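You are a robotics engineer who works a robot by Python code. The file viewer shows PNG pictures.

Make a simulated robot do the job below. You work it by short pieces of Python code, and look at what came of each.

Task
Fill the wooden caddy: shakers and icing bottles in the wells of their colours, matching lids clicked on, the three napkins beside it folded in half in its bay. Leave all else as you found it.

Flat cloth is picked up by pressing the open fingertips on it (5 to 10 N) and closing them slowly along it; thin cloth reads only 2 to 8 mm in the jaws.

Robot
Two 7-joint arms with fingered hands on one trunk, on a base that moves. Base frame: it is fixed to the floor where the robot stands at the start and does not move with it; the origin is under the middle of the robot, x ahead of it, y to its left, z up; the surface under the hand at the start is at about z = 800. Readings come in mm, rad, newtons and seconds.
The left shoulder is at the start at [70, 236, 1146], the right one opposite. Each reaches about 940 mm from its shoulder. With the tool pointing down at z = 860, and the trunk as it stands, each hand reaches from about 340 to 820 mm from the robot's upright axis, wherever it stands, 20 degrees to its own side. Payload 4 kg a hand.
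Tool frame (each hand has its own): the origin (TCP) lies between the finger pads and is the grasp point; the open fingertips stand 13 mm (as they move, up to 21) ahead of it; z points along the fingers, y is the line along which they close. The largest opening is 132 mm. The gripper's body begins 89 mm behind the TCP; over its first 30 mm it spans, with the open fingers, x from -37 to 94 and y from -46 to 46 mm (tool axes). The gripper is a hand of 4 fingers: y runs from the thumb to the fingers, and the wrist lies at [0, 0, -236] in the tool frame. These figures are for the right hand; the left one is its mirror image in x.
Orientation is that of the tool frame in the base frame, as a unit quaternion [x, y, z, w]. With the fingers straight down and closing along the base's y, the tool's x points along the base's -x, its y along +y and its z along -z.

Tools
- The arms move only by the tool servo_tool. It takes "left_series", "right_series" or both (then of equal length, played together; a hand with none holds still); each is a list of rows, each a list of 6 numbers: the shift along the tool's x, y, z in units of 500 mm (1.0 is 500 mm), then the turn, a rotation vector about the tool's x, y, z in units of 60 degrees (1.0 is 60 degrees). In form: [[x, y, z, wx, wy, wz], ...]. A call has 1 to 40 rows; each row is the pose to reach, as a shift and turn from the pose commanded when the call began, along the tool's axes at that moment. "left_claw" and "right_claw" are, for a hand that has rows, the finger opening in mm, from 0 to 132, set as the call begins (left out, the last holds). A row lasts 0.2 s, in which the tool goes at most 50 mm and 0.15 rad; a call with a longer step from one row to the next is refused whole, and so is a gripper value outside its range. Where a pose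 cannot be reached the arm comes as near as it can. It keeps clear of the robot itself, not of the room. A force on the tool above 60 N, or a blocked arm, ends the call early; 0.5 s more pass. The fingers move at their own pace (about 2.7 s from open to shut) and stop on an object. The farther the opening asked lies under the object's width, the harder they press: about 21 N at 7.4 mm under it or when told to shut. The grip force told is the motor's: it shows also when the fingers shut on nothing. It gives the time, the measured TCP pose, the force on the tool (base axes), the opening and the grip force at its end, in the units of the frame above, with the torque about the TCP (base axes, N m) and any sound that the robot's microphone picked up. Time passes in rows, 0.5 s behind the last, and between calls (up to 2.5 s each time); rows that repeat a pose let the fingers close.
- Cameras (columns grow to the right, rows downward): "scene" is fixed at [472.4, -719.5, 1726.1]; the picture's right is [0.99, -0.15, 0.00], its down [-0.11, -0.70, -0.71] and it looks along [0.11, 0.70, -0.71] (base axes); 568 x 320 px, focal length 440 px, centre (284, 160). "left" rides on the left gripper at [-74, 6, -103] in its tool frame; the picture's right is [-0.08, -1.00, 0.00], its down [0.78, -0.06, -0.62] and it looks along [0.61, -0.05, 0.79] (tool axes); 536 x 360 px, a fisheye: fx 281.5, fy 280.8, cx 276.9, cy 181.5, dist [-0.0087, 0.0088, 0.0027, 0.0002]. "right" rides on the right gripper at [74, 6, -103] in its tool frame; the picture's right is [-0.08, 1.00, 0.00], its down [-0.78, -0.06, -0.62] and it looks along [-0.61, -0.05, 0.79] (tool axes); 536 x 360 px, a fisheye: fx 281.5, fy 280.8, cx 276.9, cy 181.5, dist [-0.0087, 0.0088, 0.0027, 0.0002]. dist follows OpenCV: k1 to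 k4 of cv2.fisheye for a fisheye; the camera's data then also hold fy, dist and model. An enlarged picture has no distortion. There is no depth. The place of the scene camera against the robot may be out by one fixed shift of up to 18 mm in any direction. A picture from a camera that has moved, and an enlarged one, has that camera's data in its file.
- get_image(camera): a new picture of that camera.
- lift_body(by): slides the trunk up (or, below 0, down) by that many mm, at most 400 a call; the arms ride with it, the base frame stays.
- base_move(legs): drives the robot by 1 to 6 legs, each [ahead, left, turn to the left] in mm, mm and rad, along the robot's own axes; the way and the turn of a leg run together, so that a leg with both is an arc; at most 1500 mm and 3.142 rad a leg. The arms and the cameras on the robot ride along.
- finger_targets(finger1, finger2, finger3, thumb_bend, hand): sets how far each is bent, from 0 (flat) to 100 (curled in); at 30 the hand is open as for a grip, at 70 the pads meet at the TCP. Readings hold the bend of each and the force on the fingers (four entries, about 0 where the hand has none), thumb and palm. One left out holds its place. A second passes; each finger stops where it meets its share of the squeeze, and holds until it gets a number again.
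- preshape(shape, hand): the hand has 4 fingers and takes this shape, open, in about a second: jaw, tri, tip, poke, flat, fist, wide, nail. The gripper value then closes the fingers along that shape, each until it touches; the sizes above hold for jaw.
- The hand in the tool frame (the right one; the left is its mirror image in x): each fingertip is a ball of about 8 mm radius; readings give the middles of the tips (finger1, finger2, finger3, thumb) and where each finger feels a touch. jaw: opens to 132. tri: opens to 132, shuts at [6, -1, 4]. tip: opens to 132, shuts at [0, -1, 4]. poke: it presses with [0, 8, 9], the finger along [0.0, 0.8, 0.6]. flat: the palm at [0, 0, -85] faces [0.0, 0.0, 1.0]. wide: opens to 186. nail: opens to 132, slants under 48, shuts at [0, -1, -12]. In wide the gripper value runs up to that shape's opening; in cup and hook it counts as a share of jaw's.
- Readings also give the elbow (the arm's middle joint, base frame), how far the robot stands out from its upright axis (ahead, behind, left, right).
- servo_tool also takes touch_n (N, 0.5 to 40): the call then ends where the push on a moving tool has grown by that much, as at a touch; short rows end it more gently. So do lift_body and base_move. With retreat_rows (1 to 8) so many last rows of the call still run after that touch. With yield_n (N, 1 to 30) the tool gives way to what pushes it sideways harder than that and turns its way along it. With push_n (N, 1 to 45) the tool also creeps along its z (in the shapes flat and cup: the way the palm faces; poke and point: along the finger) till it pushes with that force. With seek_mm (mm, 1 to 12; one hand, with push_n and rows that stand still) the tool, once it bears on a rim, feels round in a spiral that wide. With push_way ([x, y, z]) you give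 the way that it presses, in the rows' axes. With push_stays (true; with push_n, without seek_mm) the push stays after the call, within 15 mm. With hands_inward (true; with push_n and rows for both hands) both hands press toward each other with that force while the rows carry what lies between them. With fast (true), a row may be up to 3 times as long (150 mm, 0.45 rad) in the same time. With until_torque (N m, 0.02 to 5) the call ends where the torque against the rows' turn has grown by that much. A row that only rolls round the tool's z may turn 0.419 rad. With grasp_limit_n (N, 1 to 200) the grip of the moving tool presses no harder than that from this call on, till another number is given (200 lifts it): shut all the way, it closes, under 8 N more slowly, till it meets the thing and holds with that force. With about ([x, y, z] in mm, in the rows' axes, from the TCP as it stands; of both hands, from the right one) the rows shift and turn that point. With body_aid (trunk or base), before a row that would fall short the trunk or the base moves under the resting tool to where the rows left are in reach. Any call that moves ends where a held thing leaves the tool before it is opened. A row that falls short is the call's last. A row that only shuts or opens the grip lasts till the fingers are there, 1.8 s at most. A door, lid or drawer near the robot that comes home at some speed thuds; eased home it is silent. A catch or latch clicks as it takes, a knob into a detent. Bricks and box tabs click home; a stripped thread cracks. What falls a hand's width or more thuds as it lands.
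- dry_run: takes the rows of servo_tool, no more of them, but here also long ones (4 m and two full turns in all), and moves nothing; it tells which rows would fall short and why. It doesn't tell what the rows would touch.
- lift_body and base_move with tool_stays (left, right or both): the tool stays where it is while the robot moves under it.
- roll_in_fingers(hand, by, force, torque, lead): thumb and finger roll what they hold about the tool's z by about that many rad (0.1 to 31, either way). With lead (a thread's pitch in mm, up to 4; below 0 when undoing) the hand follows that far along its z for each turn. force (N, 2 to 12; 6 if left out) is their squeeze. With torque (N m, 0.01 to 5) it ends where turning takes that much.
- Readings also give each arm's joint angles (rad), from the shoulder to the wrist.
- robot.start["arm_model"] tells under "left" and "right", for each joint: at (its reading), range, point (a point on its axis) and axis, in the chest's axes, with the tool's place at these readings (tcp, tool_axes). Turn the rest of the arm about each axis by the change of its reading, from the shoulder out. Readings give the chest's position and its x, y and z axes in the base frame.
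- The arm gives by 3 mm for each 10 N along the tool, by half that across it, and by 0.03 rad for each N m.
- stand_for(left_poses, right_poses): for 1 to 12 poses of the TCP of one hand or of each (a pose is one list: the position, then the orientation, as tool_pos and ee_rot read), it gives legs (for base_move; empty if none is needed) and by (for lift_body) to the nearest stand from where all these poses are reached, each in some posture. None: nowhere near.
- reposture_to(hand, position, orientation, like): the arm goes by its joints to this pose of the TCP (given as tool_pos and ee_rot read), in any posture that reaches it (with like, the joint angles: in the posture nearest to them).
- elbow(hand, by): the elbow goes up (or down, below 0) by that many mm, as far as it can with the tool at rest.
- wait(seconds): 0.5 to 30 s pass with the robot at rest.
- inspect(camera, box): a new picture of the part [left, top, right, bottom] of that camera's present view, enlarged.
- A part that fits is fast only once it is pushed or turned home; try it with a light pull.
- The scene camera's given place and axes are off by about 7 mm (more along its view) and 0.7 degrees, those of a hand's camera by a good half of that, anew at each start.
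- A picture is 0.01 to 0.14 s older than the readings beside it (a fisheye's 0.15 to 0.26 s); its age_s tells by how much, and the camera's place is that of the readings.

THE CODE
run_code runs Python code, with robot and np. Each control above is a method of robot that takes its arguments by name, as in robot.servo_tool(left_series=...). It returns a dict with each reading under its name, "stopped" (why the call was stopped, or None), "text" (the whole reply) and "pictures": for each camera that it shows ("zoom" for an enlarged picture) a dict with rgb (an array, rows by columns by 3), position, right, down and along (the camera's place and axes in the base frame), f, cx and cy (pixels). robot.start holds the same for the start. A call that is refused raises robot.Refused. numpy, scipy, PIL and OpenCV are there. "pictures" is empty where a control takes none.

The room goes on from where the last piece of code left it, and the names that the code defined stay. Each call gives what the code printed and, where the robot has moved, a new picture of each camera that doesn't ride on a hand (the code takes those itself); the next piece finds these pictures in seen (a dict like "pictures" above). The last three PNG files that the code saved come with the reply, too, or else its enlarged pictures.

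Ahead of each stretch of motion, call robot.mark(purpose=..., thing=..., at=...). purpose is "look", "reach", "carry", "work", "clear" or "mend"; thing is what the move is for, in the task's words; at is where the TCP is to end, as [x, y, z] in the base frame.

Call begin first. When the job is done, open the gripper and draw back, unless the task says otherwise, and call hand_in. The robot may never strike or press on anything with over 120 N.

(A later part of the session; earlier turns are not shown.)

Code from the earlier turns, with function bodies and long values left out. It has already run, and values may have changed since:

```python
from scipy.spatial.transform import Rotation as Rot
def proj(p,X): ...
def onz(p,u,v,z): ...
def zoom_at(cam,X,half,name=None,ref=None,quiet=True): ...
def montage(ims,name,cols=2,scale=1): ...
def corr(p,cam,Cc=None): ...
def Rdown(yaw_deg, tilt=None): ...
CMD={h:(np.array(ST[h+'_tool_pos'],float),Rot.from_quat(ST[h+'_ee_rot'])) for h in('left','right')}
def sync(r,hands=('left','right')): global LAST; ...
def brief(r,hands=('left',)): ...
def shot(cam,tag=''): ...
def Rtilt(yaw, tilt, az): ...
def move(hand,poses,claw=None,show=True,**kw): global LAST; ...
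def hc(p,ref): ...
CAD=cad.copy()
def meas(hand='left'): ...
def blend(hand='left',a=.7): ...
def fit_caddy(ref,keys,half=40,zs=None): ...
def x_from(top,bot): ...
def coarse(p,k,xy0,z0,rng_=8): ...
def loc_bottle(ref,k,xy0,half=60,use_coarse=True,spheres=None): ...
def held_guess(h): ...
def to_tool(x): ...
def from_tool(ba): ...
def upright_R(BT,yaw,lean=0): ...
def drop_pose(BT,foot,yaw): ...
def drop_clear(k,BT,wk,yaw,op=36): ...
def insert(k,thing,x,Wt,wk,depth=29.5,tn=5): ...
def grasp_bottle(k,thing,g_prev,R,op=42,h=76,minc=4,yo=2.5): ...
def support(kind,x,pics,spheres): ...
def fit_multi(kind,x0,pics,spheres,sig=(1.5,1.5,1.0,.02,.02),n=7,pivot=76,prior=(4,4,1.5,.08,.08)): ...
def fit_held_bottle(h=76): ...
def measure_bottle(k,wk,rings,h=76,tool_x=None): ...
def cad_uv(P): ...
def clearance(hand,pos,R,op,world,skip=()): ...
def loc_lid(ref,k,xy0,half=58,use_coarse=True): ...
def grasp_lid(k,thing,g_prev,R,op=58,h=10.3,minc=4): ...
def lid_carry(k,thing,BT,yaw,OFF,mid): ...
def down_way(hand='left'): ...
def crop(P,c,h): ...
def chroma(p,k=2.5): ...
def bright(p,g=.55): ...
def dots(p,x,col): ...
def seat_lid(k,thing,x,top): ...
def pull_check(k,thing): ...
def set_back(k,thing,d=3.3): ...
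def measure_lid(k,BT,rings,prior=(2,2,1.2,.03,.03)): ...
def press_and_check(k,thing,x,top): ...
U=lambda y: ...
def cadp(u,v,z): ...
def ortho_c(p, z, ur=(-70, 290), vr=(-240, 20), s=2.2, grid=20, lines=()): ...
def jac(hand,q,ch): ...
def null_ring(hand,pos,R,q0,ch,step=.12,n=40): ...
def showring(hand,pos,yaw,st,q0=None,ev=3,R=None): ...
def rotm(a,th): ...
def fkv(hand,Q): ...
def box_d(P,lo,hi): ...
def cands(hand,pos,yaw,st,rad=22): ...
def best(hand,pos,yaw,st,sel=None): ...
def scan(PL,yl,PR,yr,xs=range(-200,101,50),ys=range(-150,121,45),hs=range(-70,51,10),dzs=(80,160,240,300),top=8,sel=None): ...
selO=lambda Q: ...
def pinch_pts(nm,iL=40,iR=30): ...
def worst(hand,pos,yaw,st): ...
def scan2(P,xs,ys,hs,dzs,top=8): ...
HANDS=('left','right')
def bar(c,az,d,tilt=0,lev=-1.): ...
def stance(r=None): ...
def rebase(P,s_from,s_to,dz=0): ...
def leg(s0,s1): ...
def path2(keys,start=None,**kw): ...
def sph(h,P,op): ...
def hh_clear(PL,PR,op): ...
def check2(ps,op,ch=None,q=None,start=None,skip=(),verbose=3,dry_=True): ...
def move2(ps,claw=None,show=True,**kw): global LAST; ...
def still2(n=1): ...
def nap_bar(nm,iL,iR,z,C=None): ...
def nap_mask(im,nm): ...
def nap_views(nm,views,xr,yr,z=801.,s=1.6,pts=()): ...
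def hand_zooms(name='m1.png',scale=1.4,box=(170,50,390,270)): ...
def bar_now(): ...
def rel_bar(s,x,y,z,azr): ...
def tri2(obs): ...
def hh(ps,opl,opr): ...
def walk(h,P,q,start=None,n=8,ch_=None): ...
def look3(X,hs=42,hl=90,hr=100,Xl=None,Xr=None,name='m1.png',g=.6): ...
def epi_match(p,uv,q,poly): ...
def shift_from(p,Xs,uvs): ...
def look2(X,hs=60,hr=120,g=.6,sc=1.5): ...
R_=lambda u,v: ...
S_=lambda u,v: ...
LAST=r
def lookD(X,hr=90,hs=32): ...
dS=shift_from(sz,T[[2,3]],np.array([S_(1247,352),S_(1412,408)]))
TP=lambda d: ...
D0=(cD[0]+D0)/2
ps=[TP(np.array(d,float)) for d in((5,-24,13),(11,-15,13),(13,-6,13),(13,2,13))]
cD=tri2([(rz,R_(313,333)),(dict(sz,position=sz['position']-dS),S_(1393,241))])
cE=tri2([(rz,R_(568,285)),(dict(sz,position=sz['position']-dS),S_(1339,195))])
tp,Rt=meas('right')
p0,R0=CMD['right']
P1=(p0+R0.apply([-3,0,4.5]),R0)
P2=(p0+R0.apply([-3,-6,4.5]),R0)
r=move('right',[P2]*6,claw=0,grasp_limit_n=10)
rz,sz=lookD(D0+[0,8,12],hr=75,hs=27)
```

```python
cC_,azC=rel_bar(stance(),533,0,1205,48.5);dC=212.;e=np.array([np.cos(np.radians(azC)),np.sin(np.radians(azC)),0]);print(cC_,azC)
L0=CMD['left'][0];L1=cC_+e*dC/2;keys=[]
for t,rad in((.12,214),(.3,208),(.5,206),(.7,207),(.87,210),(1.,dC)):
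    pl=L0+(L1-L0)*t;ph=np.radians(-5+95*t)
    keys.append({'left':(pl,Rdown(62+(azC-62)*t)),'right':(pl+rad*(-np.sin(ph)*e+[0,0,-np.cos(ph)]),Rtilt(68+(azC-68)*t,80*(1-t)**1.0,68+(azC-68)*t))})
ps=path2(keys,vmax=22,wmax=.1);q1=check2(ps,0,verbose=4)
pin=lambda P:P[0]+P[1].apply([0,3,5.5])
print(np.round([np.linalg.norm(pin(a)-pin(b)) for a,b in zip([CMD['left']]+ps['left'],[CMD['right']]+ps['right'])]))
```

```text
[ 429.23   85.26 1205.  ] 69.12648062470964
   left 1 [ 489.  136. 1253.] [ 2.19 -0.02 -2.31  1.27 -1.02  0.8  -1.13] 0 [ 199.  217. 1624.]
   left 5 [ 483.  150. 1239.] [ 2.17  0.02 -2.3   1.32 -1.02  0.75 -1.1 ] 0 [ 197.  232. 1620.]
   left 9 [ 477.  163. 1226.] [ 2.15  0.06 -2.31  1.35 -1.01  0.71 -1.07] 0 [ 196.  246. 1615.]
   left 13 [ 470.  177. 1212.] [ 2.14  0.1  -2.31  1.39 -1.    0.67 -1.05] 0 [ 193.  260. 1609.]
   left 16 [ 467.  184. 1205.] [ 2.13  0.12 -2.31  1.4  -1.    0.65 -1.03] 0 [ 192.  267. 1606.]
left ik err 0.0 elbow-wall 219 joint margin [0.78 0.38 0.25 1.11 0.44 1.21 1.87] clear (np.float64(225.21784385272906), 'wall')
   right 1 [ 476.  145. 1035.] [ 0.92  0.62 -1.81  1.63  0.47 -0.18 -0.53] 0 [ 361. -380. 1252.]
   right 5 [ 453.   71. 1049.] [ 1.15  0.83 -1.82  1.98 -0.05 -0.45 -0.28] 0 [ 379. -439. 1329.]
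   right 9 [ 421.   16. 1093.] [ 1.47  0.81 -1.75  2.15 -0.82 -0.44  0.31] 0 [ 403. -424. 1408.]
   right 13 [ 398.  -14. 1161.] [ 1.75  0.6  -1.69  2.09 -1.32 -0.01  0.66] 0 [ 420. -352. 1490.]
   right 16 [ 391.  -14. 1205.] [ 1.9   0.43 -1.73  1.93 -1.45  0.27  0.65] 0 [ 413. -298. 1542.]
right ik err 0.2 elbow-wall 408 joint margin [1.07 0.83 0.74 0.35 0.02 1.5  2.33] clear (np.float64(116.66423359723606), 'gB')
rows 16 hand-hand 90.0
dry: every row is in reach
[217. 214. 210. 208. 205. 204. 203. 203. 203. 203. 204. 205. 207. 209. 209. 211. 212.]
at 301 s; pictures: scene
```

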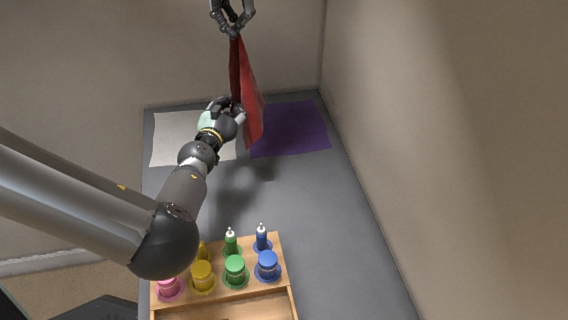

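```python
robot.mark(purpose='mend',thing='red napkin',at=[float(v) for v in ps['right'][-1][0]])
r=move2(ps);[blend(h,1.) for h in HANDS]
for h in HANDS: print(h,r[h+'_fingertips'])
V=shot('left');W=shot('right');S=shot('scene');z=zoom_at('scene',cC_-[0,0,110],80,None,S)
montage([bright(V,.7)['rgb'],bright(W,.6)['rgb'],z['rgb']],'m1.png',cols=2,scale=1.5)
```

```text
t=305.3 stop=None
 left pos=[ 467.1  185.1 1205.4] yaw=69.1 zax=[-0.001, -0.003, -1.0] F=[-0.4 -1.5 -0.6] M=[-0.38  0.16  0.  ] op=0.0 grip=9.9 q=[ 2.1   0.15 -2.24  1.41 -1.07  0.61 -1.06]
 right pos=[ 390.9  -12.3 1206.1] yaw=68.7 zax=[0.005, -0.004, -1.0] F=[ 0.7  3.  -0.2] M=[ 0.03 -0.08  0.05] op=0.0 grip=9.7 q=[ 2.02  0.41 -1.86  1.97 -1.32  0.33  0.71]
  left joints allow a turn about the tool's z of: [2.094, -4.189]
  right joints allow a turn about the tool's z of: [2.269, -3.84]
  stops so far: 1, the hardest at 60 N
left [[-23.2, -5.4, 1.3], [-0.2, 13.2, 8.4], [22.1, -4.8, 2.5], [0.3, -2.6, 3.2]]
right [[22.4, -4.1, 3.1], [-0.6, 12.1, 6.1], [-22.2, -1.0, 4.5], [0.2, -4.8, 5.3]]
at 306 s; pictures: scene, m1.png
```

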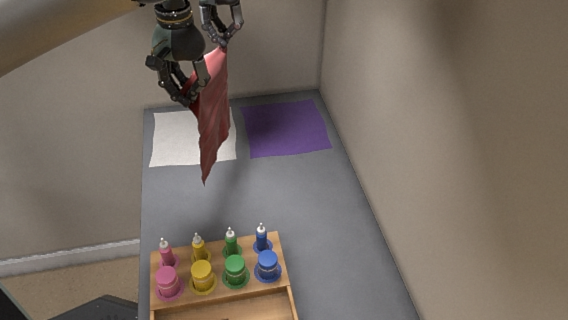

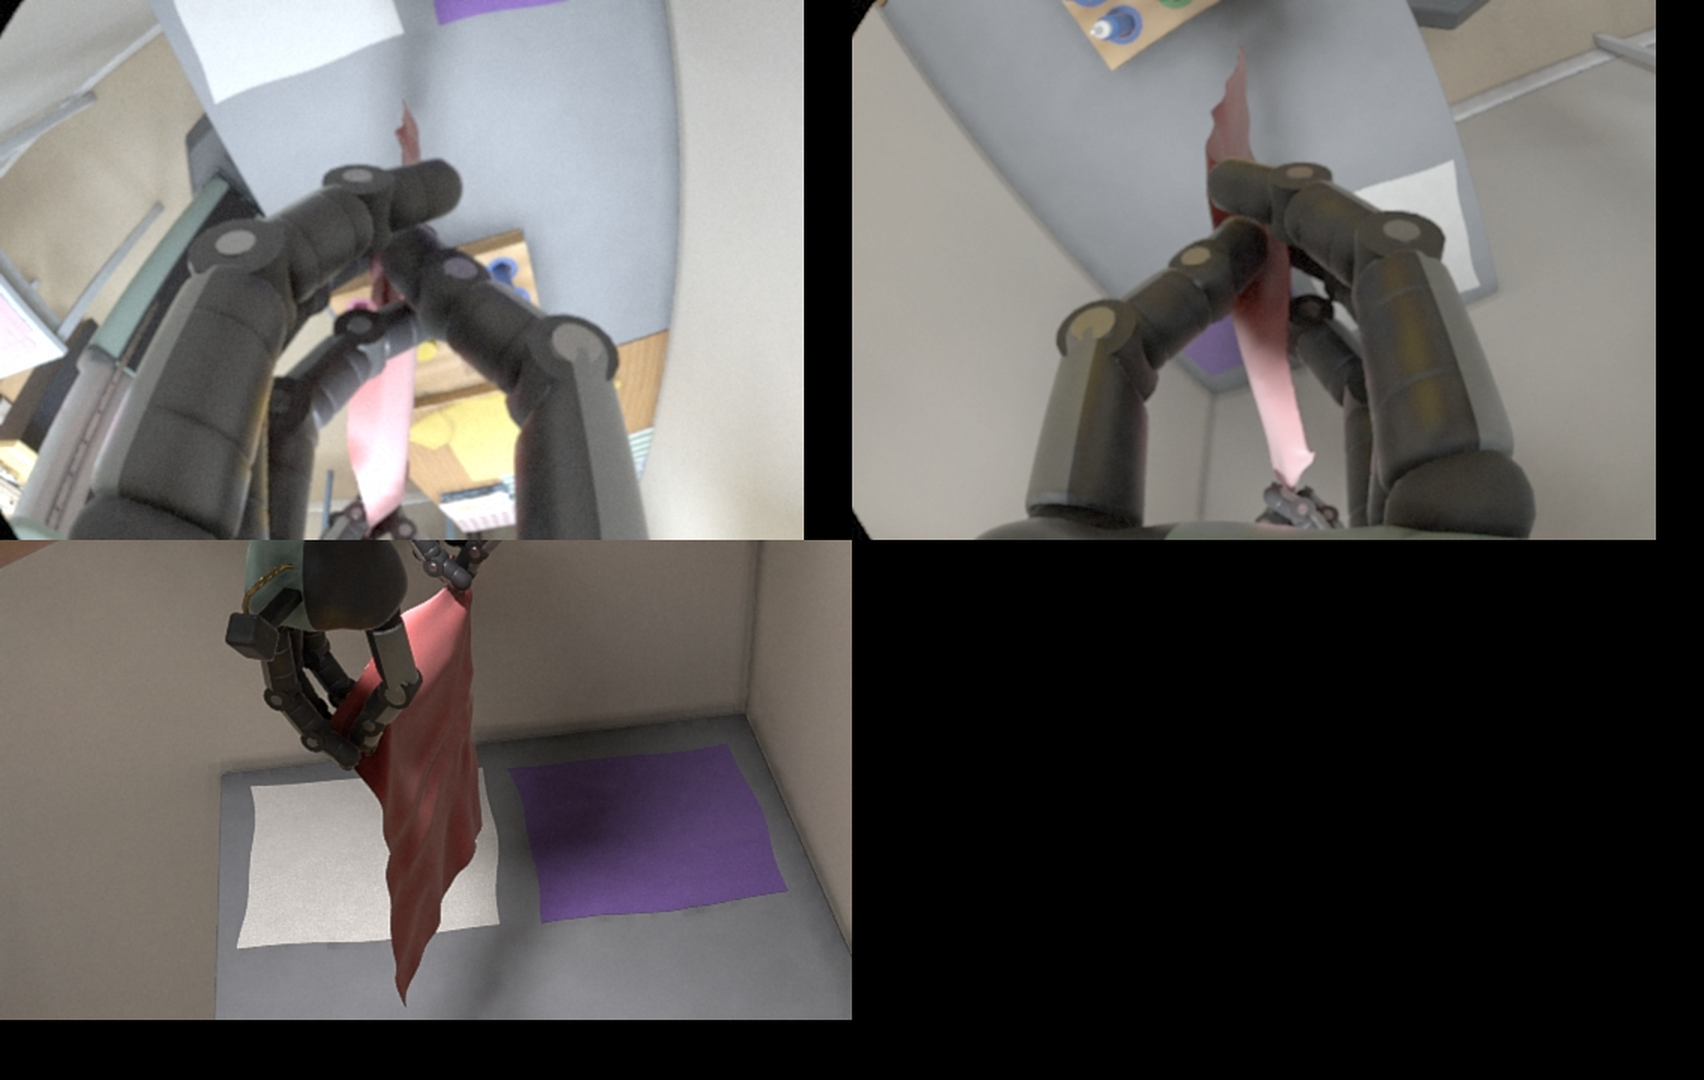

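```python
c0,az0,d0=bar_now();e=(CMD['left'][0]-CMD['right'][0]);e/=np.linalg.norm(e)
robot.mark(purpose='carry',thing='red napkin',at=[float(v) for v in CMD['left'][0]-e*3])
r=move2({'left':[(CMD['left'][0]-e*3,CMD['left'][1])]*2,'right':[(CMD['right'][0]+e*3,CMD['right'][1])]*2});[blend(h,1.) for h in HANDS]
V=shot('left');W=shot('right');S=shot('scene')
pl,pr=meas('left')[0],meas('right')[0]
a=hc(zoom_at('left',pl-[0,0,240],45,None,V),V);b=hc(zoom_at('right',pr-[0,0,240],55,None,W),W);z=corr(zoom_at('scene',(pl+pr)/2-[0,0,235],45,None,S),'scene')
a2=hc(zoom_at('left',pl,50,None,V),V);b2=hc(zoom_at('right',pr,50,None,W),W);z2=corr(zoom_at('scene',pl,27,None,S),'scene')
montage([bright(p,.7)['rgb'] for p in(a,b,z,a2,b2,z2)],'m1.png',cols=3)
```

```text
t=307.4 stop=None
 left pos=[ 466.7  182.  1205.7] yaw=69.1 zax=[-0.002, -0.001, -1.0] F=[ 0.   1.5 -0.8] M=[-0.33  0.06 -0.01] op=0.0 grip=10.0 q=[ 2.1   0.14 -2.24  1.41 -1.07  0.61 -1.06]
 right pos=[ 392.    -9.8 1205.3] yaw=68.8 zax=[0.007, 0.0, -1.0] F=[-0.2  0.3 -0.3] M=[ 0.01 -0.05  0.04] op=0.0 grip=9.8 q=[ 2.04  0.4  -1.89  1.97 -1.29  0.34  0.71]
  left joints allow a turn about the tool's z of: [2.094, -4.189]
  right joints allow a turn about the tool's z of: [2.269, -3.84]
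  stops so far: 1, the hardest at 60 N
at 308 s; pictures: scene, m1.png
```

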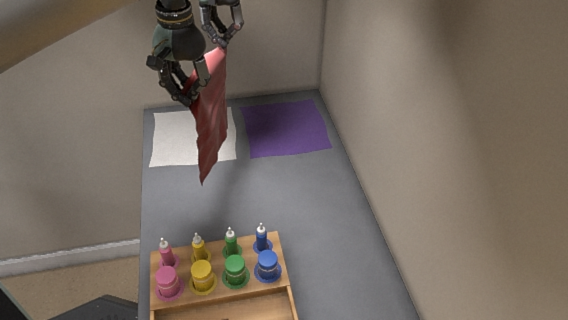

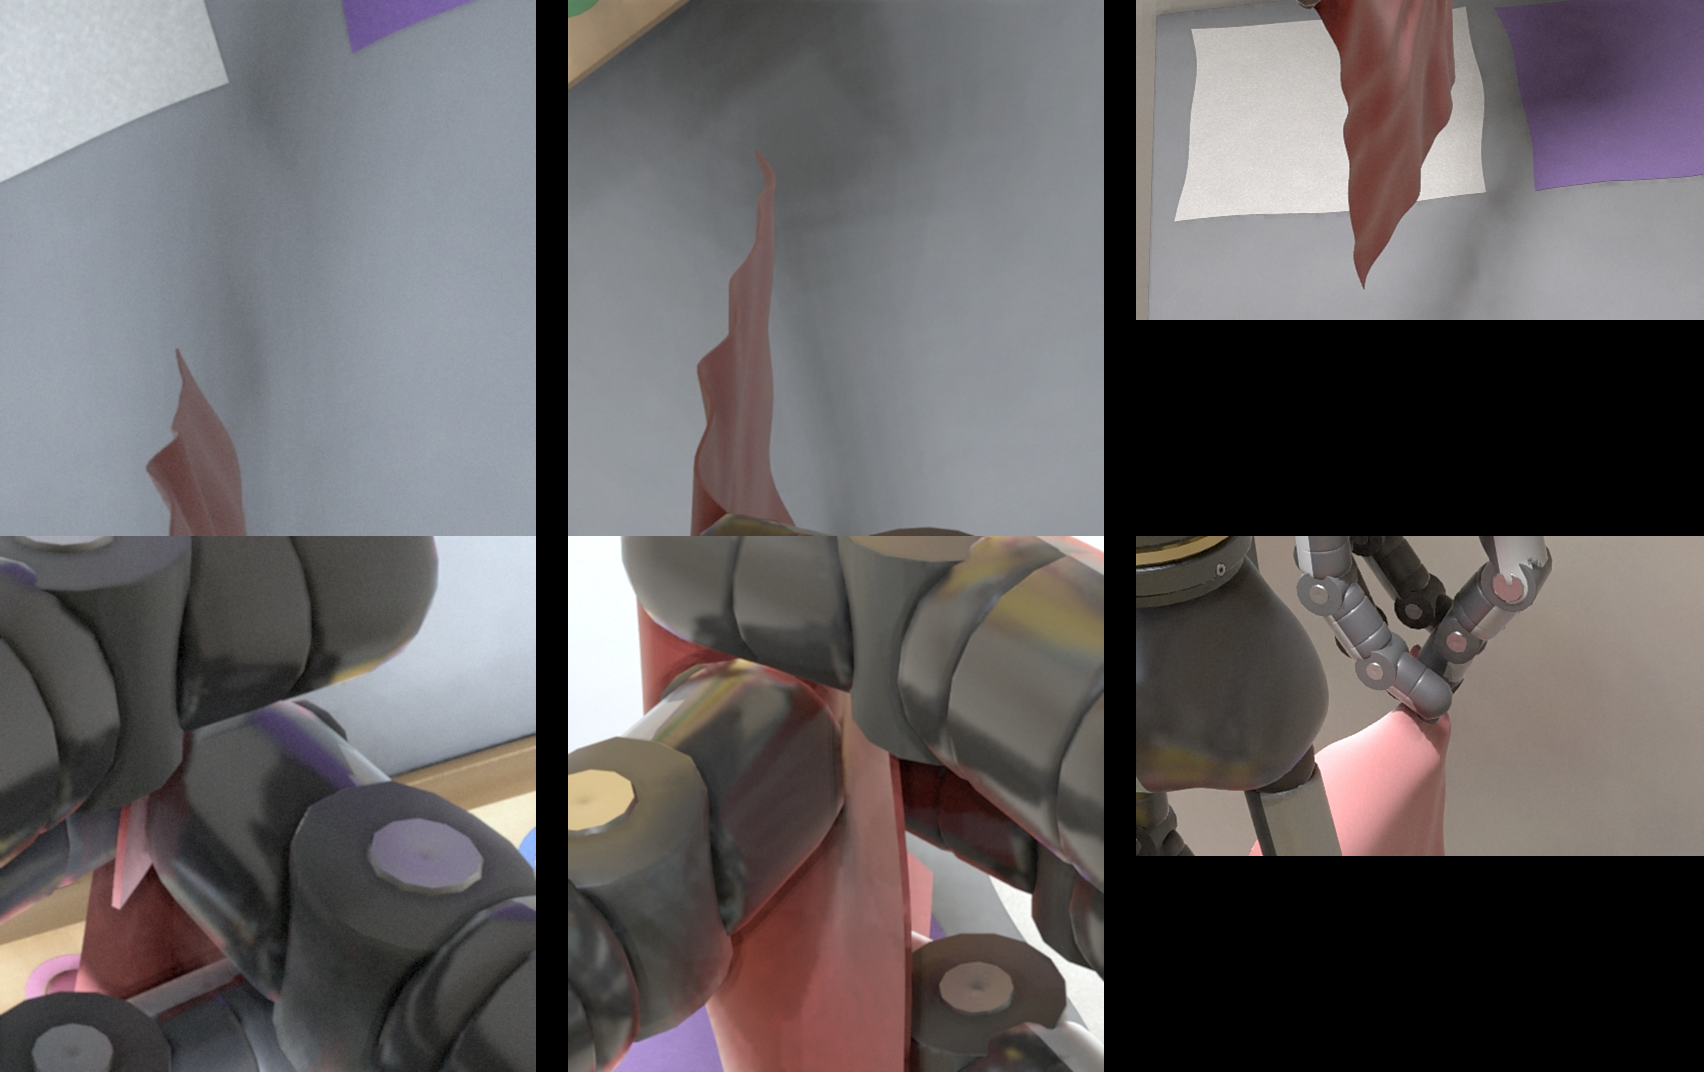

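```python
cR_lo=tri2([(b,(188,149)),(z,(228,289))]);print(cR_lo)
edge_s=[(283,198),(283,170),(298,140),(315,118),(316,90),(318,70),(316,40)]
print(epi_match(a,(177,349),z,edge_s));print(epi_match(a,(147,468),z,edge_s))
c0,az0,d0=bar_now();Rb=Rot.from_euler('z',-az0,degrees=True)
print('right corner in bar frame',Rb.apply(cR_lo[0]-c0))
for zz in(955,965,975): print(zz,Rb.apply(onz(a,177,349,zz)-c0).round(),proj(z,onz(a,177,349,zz)).round())
```

```text
(array([388.63, -57.45, 992.15]), [1.4, 1.4])
(array([438.33, 163.5 , 916.73]), 0.1, array([304.97, 130.97]))
(array([418.69, 132.02, 907.79]), 1.0, array([283.  , 170.72]))
right corner in bar frame [-148.55  -14.15 -213.35]
955 [  85.   18. -250.] [[307.  85.]]
965 [  88.   18. -240.] [[307.  72.]]
975 [  90.   17. -230.] [[308.  60.]]
at 308 s; pictures: none, as the robot has not moved
```

```python
pl,Rl=CMD['left'];pr,Rr=CMD['right'];e=(pl-pr)/np.linalg.norm(pl-pr)
K={'left':(pl+[0,0,10]-e*1.,Rl),'right':(pr+[0,0,-16]+e*1.,Rr)}
robot.mark(purpose='carry',thing='red napkin',at=[float(v) for v in K['left'][0]])
r=move2(path2([K],vmax=8));[blend(h,1.) for h in HANDS]
```

```text
t=308.9 stop=None
 left pos=[ 466.5  181.4 1215.2] yaw=69.1 zax=[-0.001, 0.002, -1.0] F=[-0.2  1.6 -1.1] M=[-0.37  0.01  0.  ] op=0.0 grip=10.2 q=[ 2.12  0.14 -2.24  1.41 -1.08  0.62 -1.06]
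 right pos=[ 392.3   -9.5 1188.6] yaw=68.8 zax=[0.006, -0.001, -1.0] F=[ 0.3  0.2 -0.1] M=[0.02 0.01 0.04] op=0.0 grip=9.9 q=[ 2.05  0.38 -1.97  1.97 -1.21  0.32  0.73]
  left joints allow a turn about the tool's z of: [2.094, -4.189]
  right joints allow a turn about the tool's z of: [2.269, -3.84]
  stops so far: 1, the hardest at 60 N
at 309 s; pictures: scene
```

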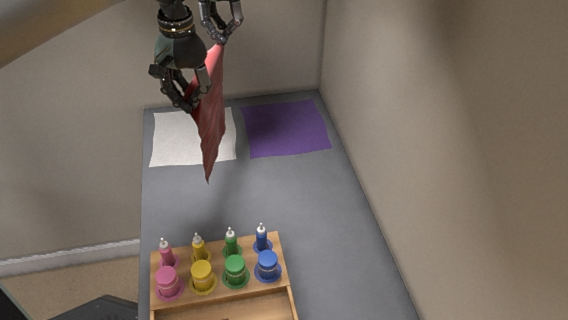

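```python
def hang_pics(dl=245,dr=220):
    V=shot('left');W=shot('right');S=shot('scene');pl,pr=meas('left')[0],meas('right')[0]
    a=hc(zoom_at('left',pl-[0,0,dl],50,None,V),V);b=hc(zoom_at('right',pr-[0,0,dr],55,None,W),W);z=corr(zoom_at('scene',(pl+pr)/2-[0,0,(dl+dr)/2],40,None,S),'scene')
    z2=corr(zoom_at('scene',(pl+pr)/2-[0,0,40],60,None,S),'scene')
    montage([bright(p,.7)['rgb'] for p in(a,b,z,z2)],'m1.png',cols=2,scale=1.4);return a,b,z,z2
a,b,z,z2=hang_pics()
```

```text
at 312 s; pictures: m1.png
```

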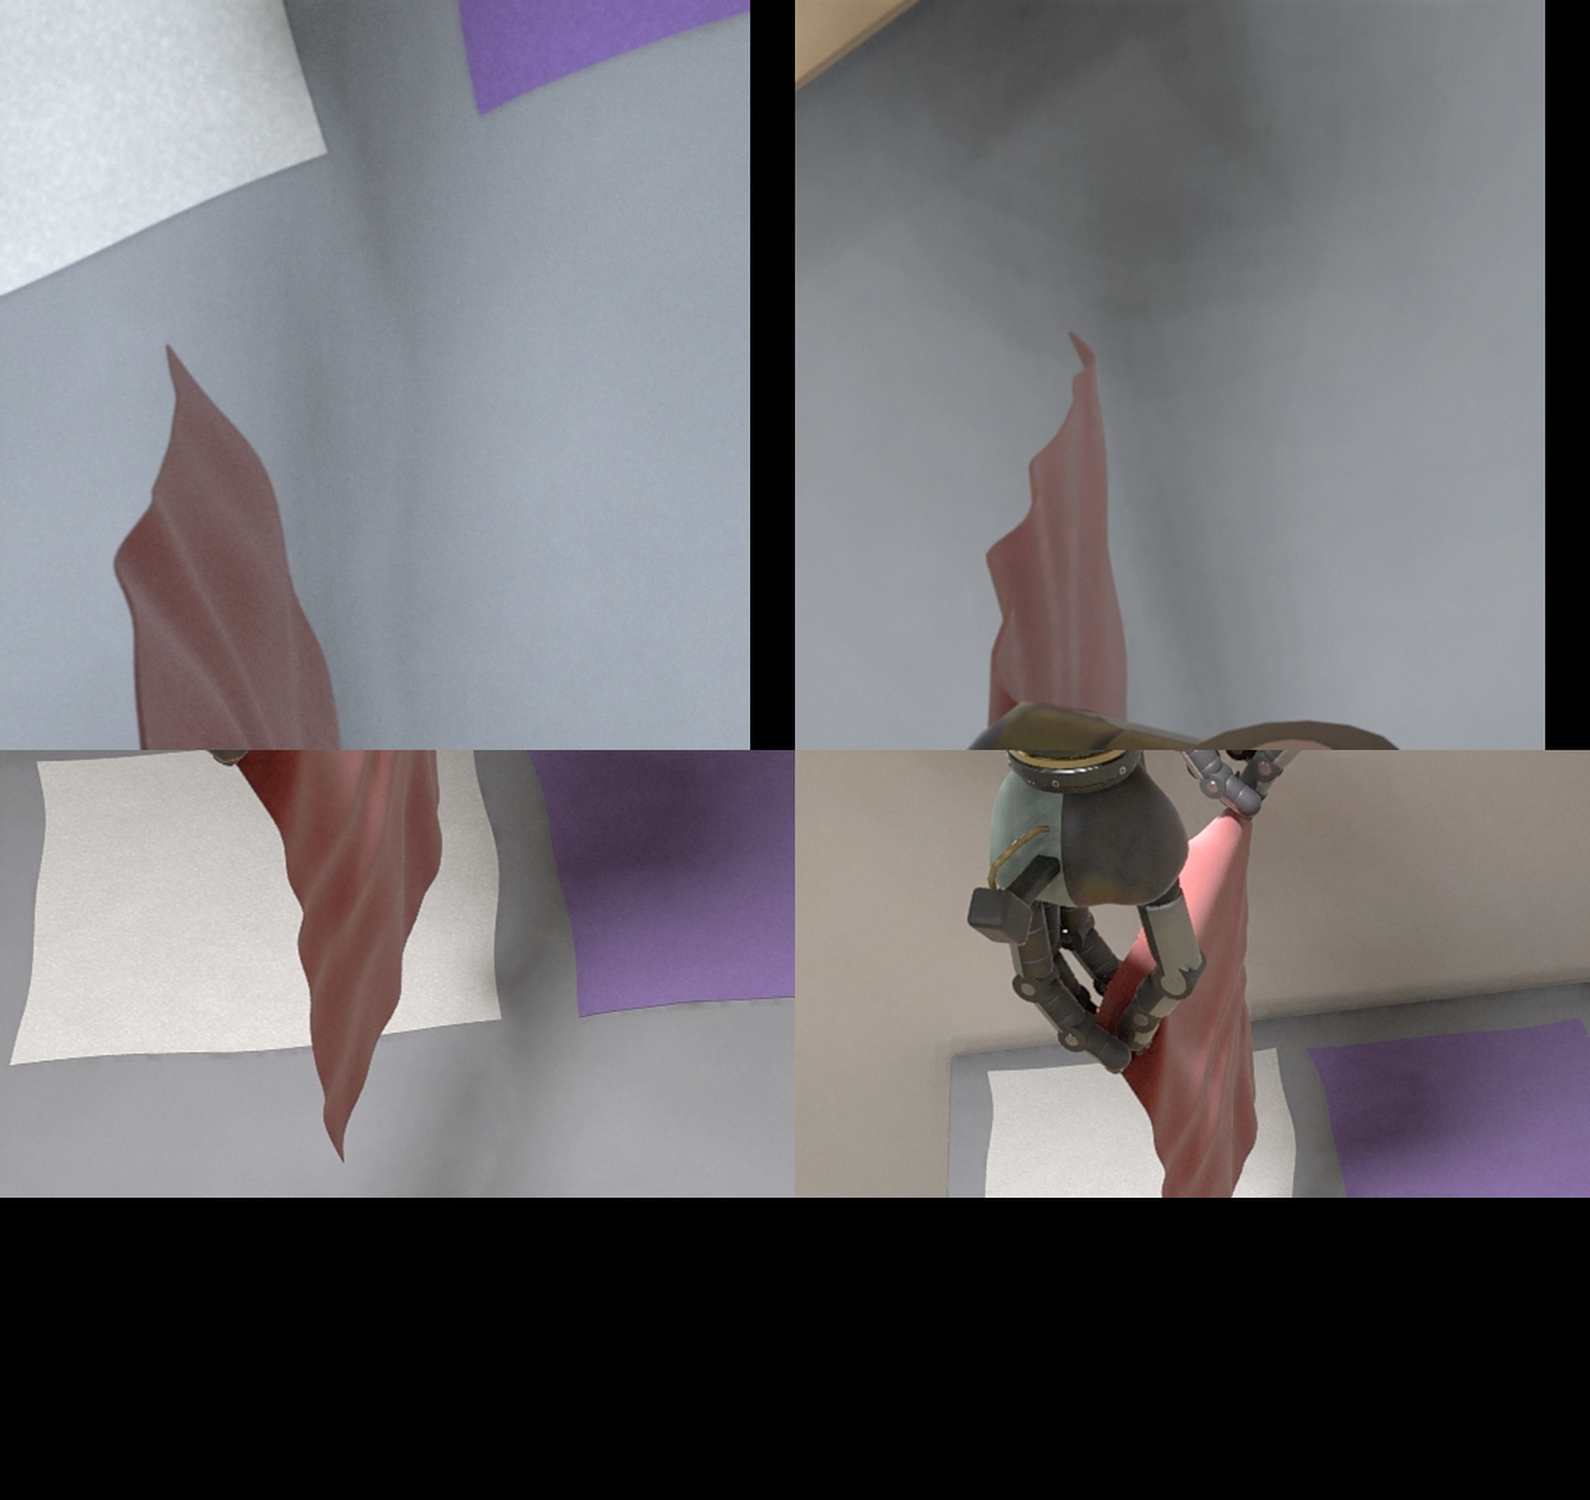

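```python
f_=1.4
c0,az0,d0=bar_now();Rb=Rot.from_euler('z',-az0,degrees=True);print(c0,az0,d0)
cR_lo=tri2([(b,(273/f_,332/f_)),(z,(343/f_,412/f_))]);print(cR_lo,Rb.apply(cR_lo[0]-c0))
edge_s=[(u/f_,(v-750)/f_) for u,v in((400,995),(404,950),(420,905),(440,865),(441,835),(437,810),(438,770))]
m=epi_match(a,(167/f_,345/f_),z,edge_s);print(m,Rb.apply(m[0]-c0))
for zz in(950,960,970,980,990): X=onz(a,167/f_,345/f_,zz);print(zz,Rb.apply(X-c0).round(),(proj(z,X)*f_+[0,750]).round(),np.linalg.norm(X-cR_lo[0]).round(),np.linalg.norm(X-meas('left')[0]).round())
```

```text
[ 429.4    85.95 1201.9 ] 68.75963380049153 204.81320758193306
(array([399.91, -34.36, 970.87]), [1.5, 1.5]) [-122.82  -16.1  -231.03]
(array([417.12, 186.54, 848.82]), 0.8, array([285.71, 175.  ])) [  89.31   47.89 -353.08]
950 [ 107.   39. -252.] [[408. 821.]] 238.0 268.0
960 [ 109.   38. -242.] [[409. 803.]] 239.0 258.0
970 [ 111.   37. -232.] [[410. 785.]] 240.0 248.0
980 [ 113.   36. -222.] [[412. 766.]] 242.0 238.0
990 [ 115.   35. -212.] [[413. 748.]] 244.0 228.0
at 312 s; pictures: none, as the robot has not moved
```

```python
S_BAY=np.array([62,-30,-45.])
st=rebase(CMD,stance(),S_BAY);print([(cad_uv(st[h][0]),st[h][0]) for h in HANDS])
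lg=leg(stance(),S_BAY);print(lg)
robot.mark(purpose='carry',thing='red napkin',at=[float(v) for v in st['left'][0]])
r=robot.base_move(legs=[lg]);sync(r);brief(r,HANDS);print(stance())
if r['stopped'] is None:
    r=robot.lift_body(by=-100);sync(r);brief(r,HANDS);print([cad_uv(meas(h)[0]) for h in HANDS])
```

```text
[((array([232.02]), array([-206.61])), array([ 541.84, -401.16, 1215.2 ])), ((array([27.21]), array([-205.19])), array([ 337.33, -412.35, 1188.6 ]))]
[119.77027706686496, 104.2529667022343, -1.1453981633974484]
t=315.0 stop=None
 left pos=[ 543.5 -397.  1215.3] yaw=4.2 zax=[-0.0, 0.002, -1.0] F=[ 0.8  0.4 -0.9] M=[-0.08  0.3   0.01] op=0.0 grip=10.1 q=[ 2.12  0.14 -2.24  1.41 -1.08  0.62 -1.06]
 right pos=[ 339.6 -410.1 1188.7] yaw=3.9 zax=[0.002, -0.006, -1.0] F=[ 0.5  0.2 -0.1] M=[-0.04 -0.04  0.05] op=0.0 grip=10.3 q=[ 2.05  0.38 -1.96  1.98 -1.21  0.32  0.73]
  stops so far: 1, the hardest at 60 N
[ 57.6  -30.3  -44.46]
t=316.9 stop=None
 left pos=[ 542.4 -395.8 1116.4] yaw=4.2 zax=[0.0, 0.0, -1.0] F=[ 1.1  0.5 -1.1] M=[-0.09  0.33  0.02] op=0.0 grip=10.0 q=[ 2.12  0.14 -2.24  1.41 -1.09  0.62 -1.06]
 right pos=[ 339.3 -409.1 1089.7] yaw=3.9 zax=[0.004, -0.006, -1.0] F=[0.8 0.3 0. ] M=[-0.05  0.03  0.04] op=0.0 grip=9.9 q=[ 2.06  0.38 -1.96  1.97 -1.21  0.32  0.73]
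  stops so far: 1, the hardest at 60 N
[(array([232.91]), array([-201.3])), (array([29.38]), array([-202.07]))]
at 317 s; pictures: scene
```

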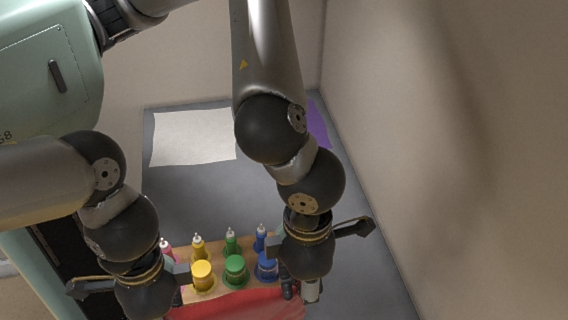

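```python
def bay_pics(z=812,hand_z=None,name='m1.png',raw=True):
    V=shot('left');W=shot('right');S=shot('scene');out=[]
    a=hc(robot.inspect(camera='left',box=[90,0,450,240])['pictures']['zoom'],V);b=hc(robot.inspect(camera='right',box=[90,0,450,240])['pictures']['zoom'],W)
    s=corr(robot.inspect(camera='scene',box=[120,215,306,320])['pictures']['zoom'],'scene')
    montage([bright(hc(V,V),.7)['rgb'],bright(hc(W,W),.7)['rgb']],'m2.png',scale=1.6)
    montage([ortho_c(bright(p,.7),z) for p in(hc(V,V),hc(W,W),s)],name,cols=2)
    return V,W,S,a,b,s
V,W,S,a,b,s=bay_pics()
for p in(V,W):
    try: print(fit_caddy(p,['bW','gW','yW'] if p is V else ['pW','yW','gW']))
    except Exception as ex: print(ex)
```

```text
(array([-2.12,  4.45, -0.05, -0.  ]), [('bW', np.float64(0.72)), ('gW', np.float64(0.64)), ('yW', np.float64(0.39))], np.float64(0.11749831062767774))
(array([-1.04,  0.47, -1.46, -0.  ]), [('pW', np.float64(0.72)), ('yW', np.float64(0.69)), ('gW', np.float64(0.64))], np.float64(0.14880425744956535))
at 322 s; pictures: m2.png, m1.png
```

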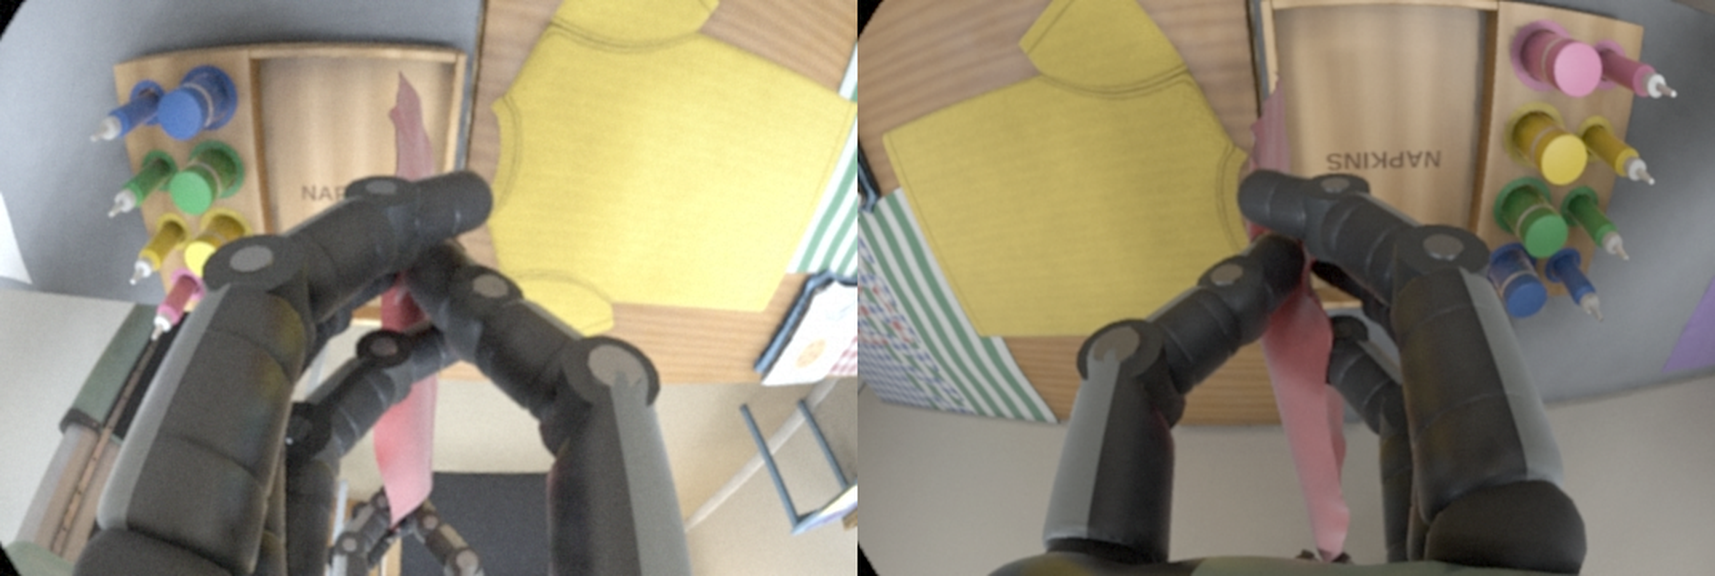

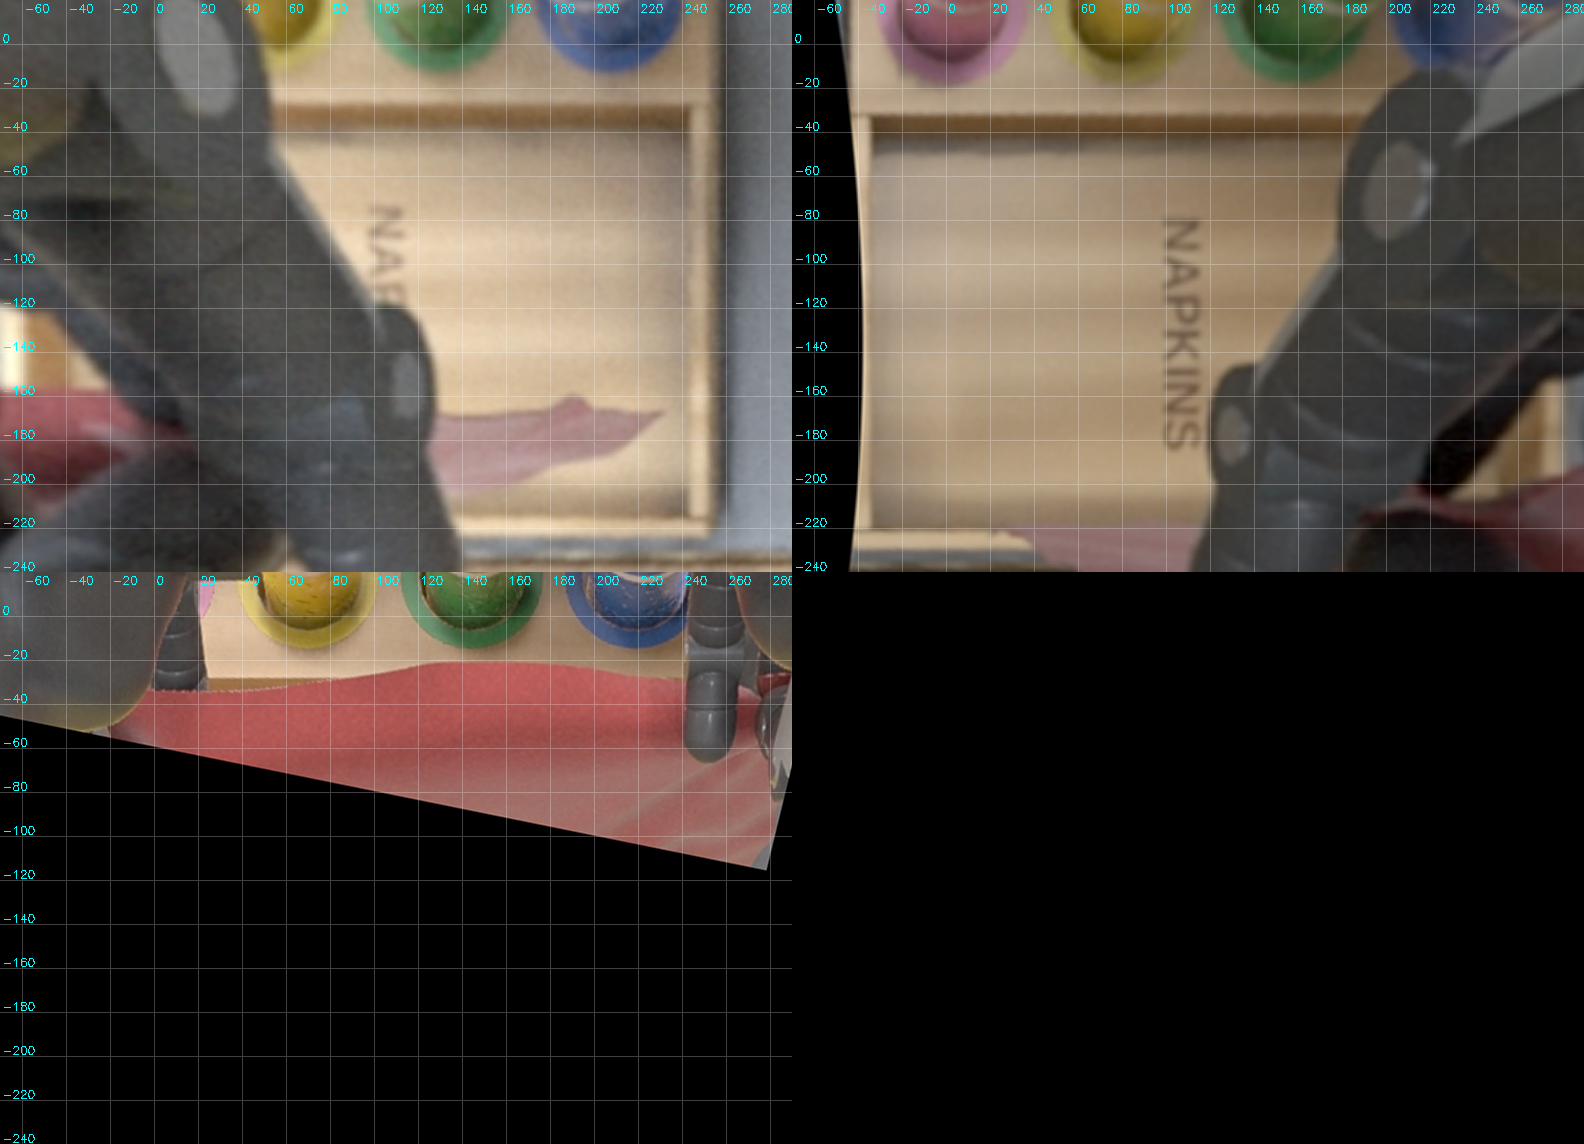

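```python
CA=np.degrees(CAD[3]);OFFH={'left':np.array([-2.,4.4,0]),'right':np.array([-1.,.5,-1.])}
def duo(vl,zl,vr,zr,d,uc=113,tilt=0,flipL=True):
    du=np.sqrt(d*d-(vl-vr)**2-(zl-zr)**2);pl=cadp(uc+du/2,vl,zl)+OFFH['left'];pr=cadp(uc-du/2,vr,zr)+OFFH['right']
    az=CA+np.degrees(np.arctan2(vl-vr,du));a=np.radians(az);T=Rot.from_rotvec(np.array([np.cos(a),np.sin(a),0])*np.radians(tilt))
    return {'left':(pl,T*Rdown(az+(0 if flipL else 180))),'right':(pr,T*Rdown(az))}
dd=np.linalg.norm(CMD['left'][0]-CMD['right'][0]);print(dd)
keys=[duo(*k,dd+1) for k in((-229,1090,-188,1065),(-228,1064,-187,1039),(-203,1048,-165,1023),(-168,1030,-140,1005),(-122,995,-108,970),(-78,950,-73,925),(-58,930,-57,907))]
ps=path2(keys,vmax=18,wmax=.08);q1=check2(ps,0,verbose=5,skip=('caddy',))
print(np.round([np.linalg.norm(a[0]-b[0]) for a,b in zip(ps['left'],ps['right'])]))
robot.mark(purpose='work',thing='red napkin',at=[float(v) for v in ps['left'][-1][0]])
r=move2(ps);[blend(h,1.) for h in HANDS]
V,W,S,a,b,s=bay_pics()
```

```text
205.27881040185318
   left 1 [ 537. -402. 1114.] [ 2.11  0.11 -2.25  1.37 -1.07  0.64 -1.1 ] 0 [ 504. -115. 1502.]
   left 6 [ 522. -402. 1052.] [ 2.02  0.1  -2.28  1.42 -0.98  0.54 -1.18] 0 [ 510. -127. 1474.]
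   left 11 [ 518. -327. 1007.] [ 1.99  0.29 -2.28  1.71 -0.95  0.33 -1.02] 0 [ 553.  -78. 1462.]
   left 16 [ 515. -264.  945.] [ 1.91  0.4  -2.34  1.86 -0.88  0.13 -0.95] 0 [ 580.  -47. 1431.]
   left 18 [ 514. -249.  930.] [ 1.89  0.43 -2.36  1.89 -0.87  0.09 -0.94] 0 [ 585.  -41. 1422.]
left ik err 0.2 elbow-wall 228 joint margin [0.86 0.45 0.2  0.62 0.39 1.36 1.78] clear (np.float64(30.01389783981571), 'bL')
   right 1 [ 334. -406. 1087.] [ 2.04  0.38 -1.96  1.98 -1.21  0.32  0.76] 0 [  89. -532. 1483.]
   right 6 [ 320. -386. 1029.] [ 1.93  0.36 -2.    2.03 -1.16  0.17  0.99] 0 [ 104. -539. 1446.]
   right 11 [ 315. -326.  981.] [ 1.83  0.23 -2.01  2.07 -1.12  0.05  1.05] 0 [ 149. -520. 1416.]
   right 16 [ 311. -277.  920.] [ 1.7   0.09 -2.07  2.02 -1.08 -0.09  1.07] 0 [ 191. -493. 1370.]
   right 18 [ 311. -265.  906.] [ 1.66  0.05 -2.08  2.   -1.07 -0.12  1.07] 0 [ 200. -484. 1358.]
right ik err 0.1 elbow-wall 637 joint margin [0.92 0.45 0.48 0.44 0.26 1.69 1.93] clear (np.float64(15.82486508980304), 'pL')
rows 18 hand-hand 80.5
dry: every row is in reach
[205. 204. 204. 204. 204. 203. 204. 204. 205. 205. 205. 205. 206. 206. 205. 206. 206. 206.]
t=329.1 stop=None
 left pos=[ 515.  -248.5  928.6] yaw=3.4 zax=[-0.004, -0.002, -1.0] F=[-0.1  0.5 -0.5] M=[-0.11  0.34  0.01] op=0.0 grip=9.7 q=[ 1.82  0.5  -2.25  1.9  -0.98  0.04 -0.97]
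 right pos=[ 311.2 -265.   905.4] yaw=3.4 zax=[-0.006, -0.002, -1.0] F=[1.7 0.2 0.2] M=[-0.01 -0.01  0.05] op=0.0 grip=10.0 q=[ 1.67  0.05 -2.08  2.01 -1.07 -0.12  1.08]
  left joints allow a turn about the tool's z of: [2.094, -4.014]
  right joints allow a turn about the tool's z of: [1.92, -4.189]
  stops so far: 1, the hardest at 60 N
at 330 s; pictures: scene, m2.png, m1.png
```

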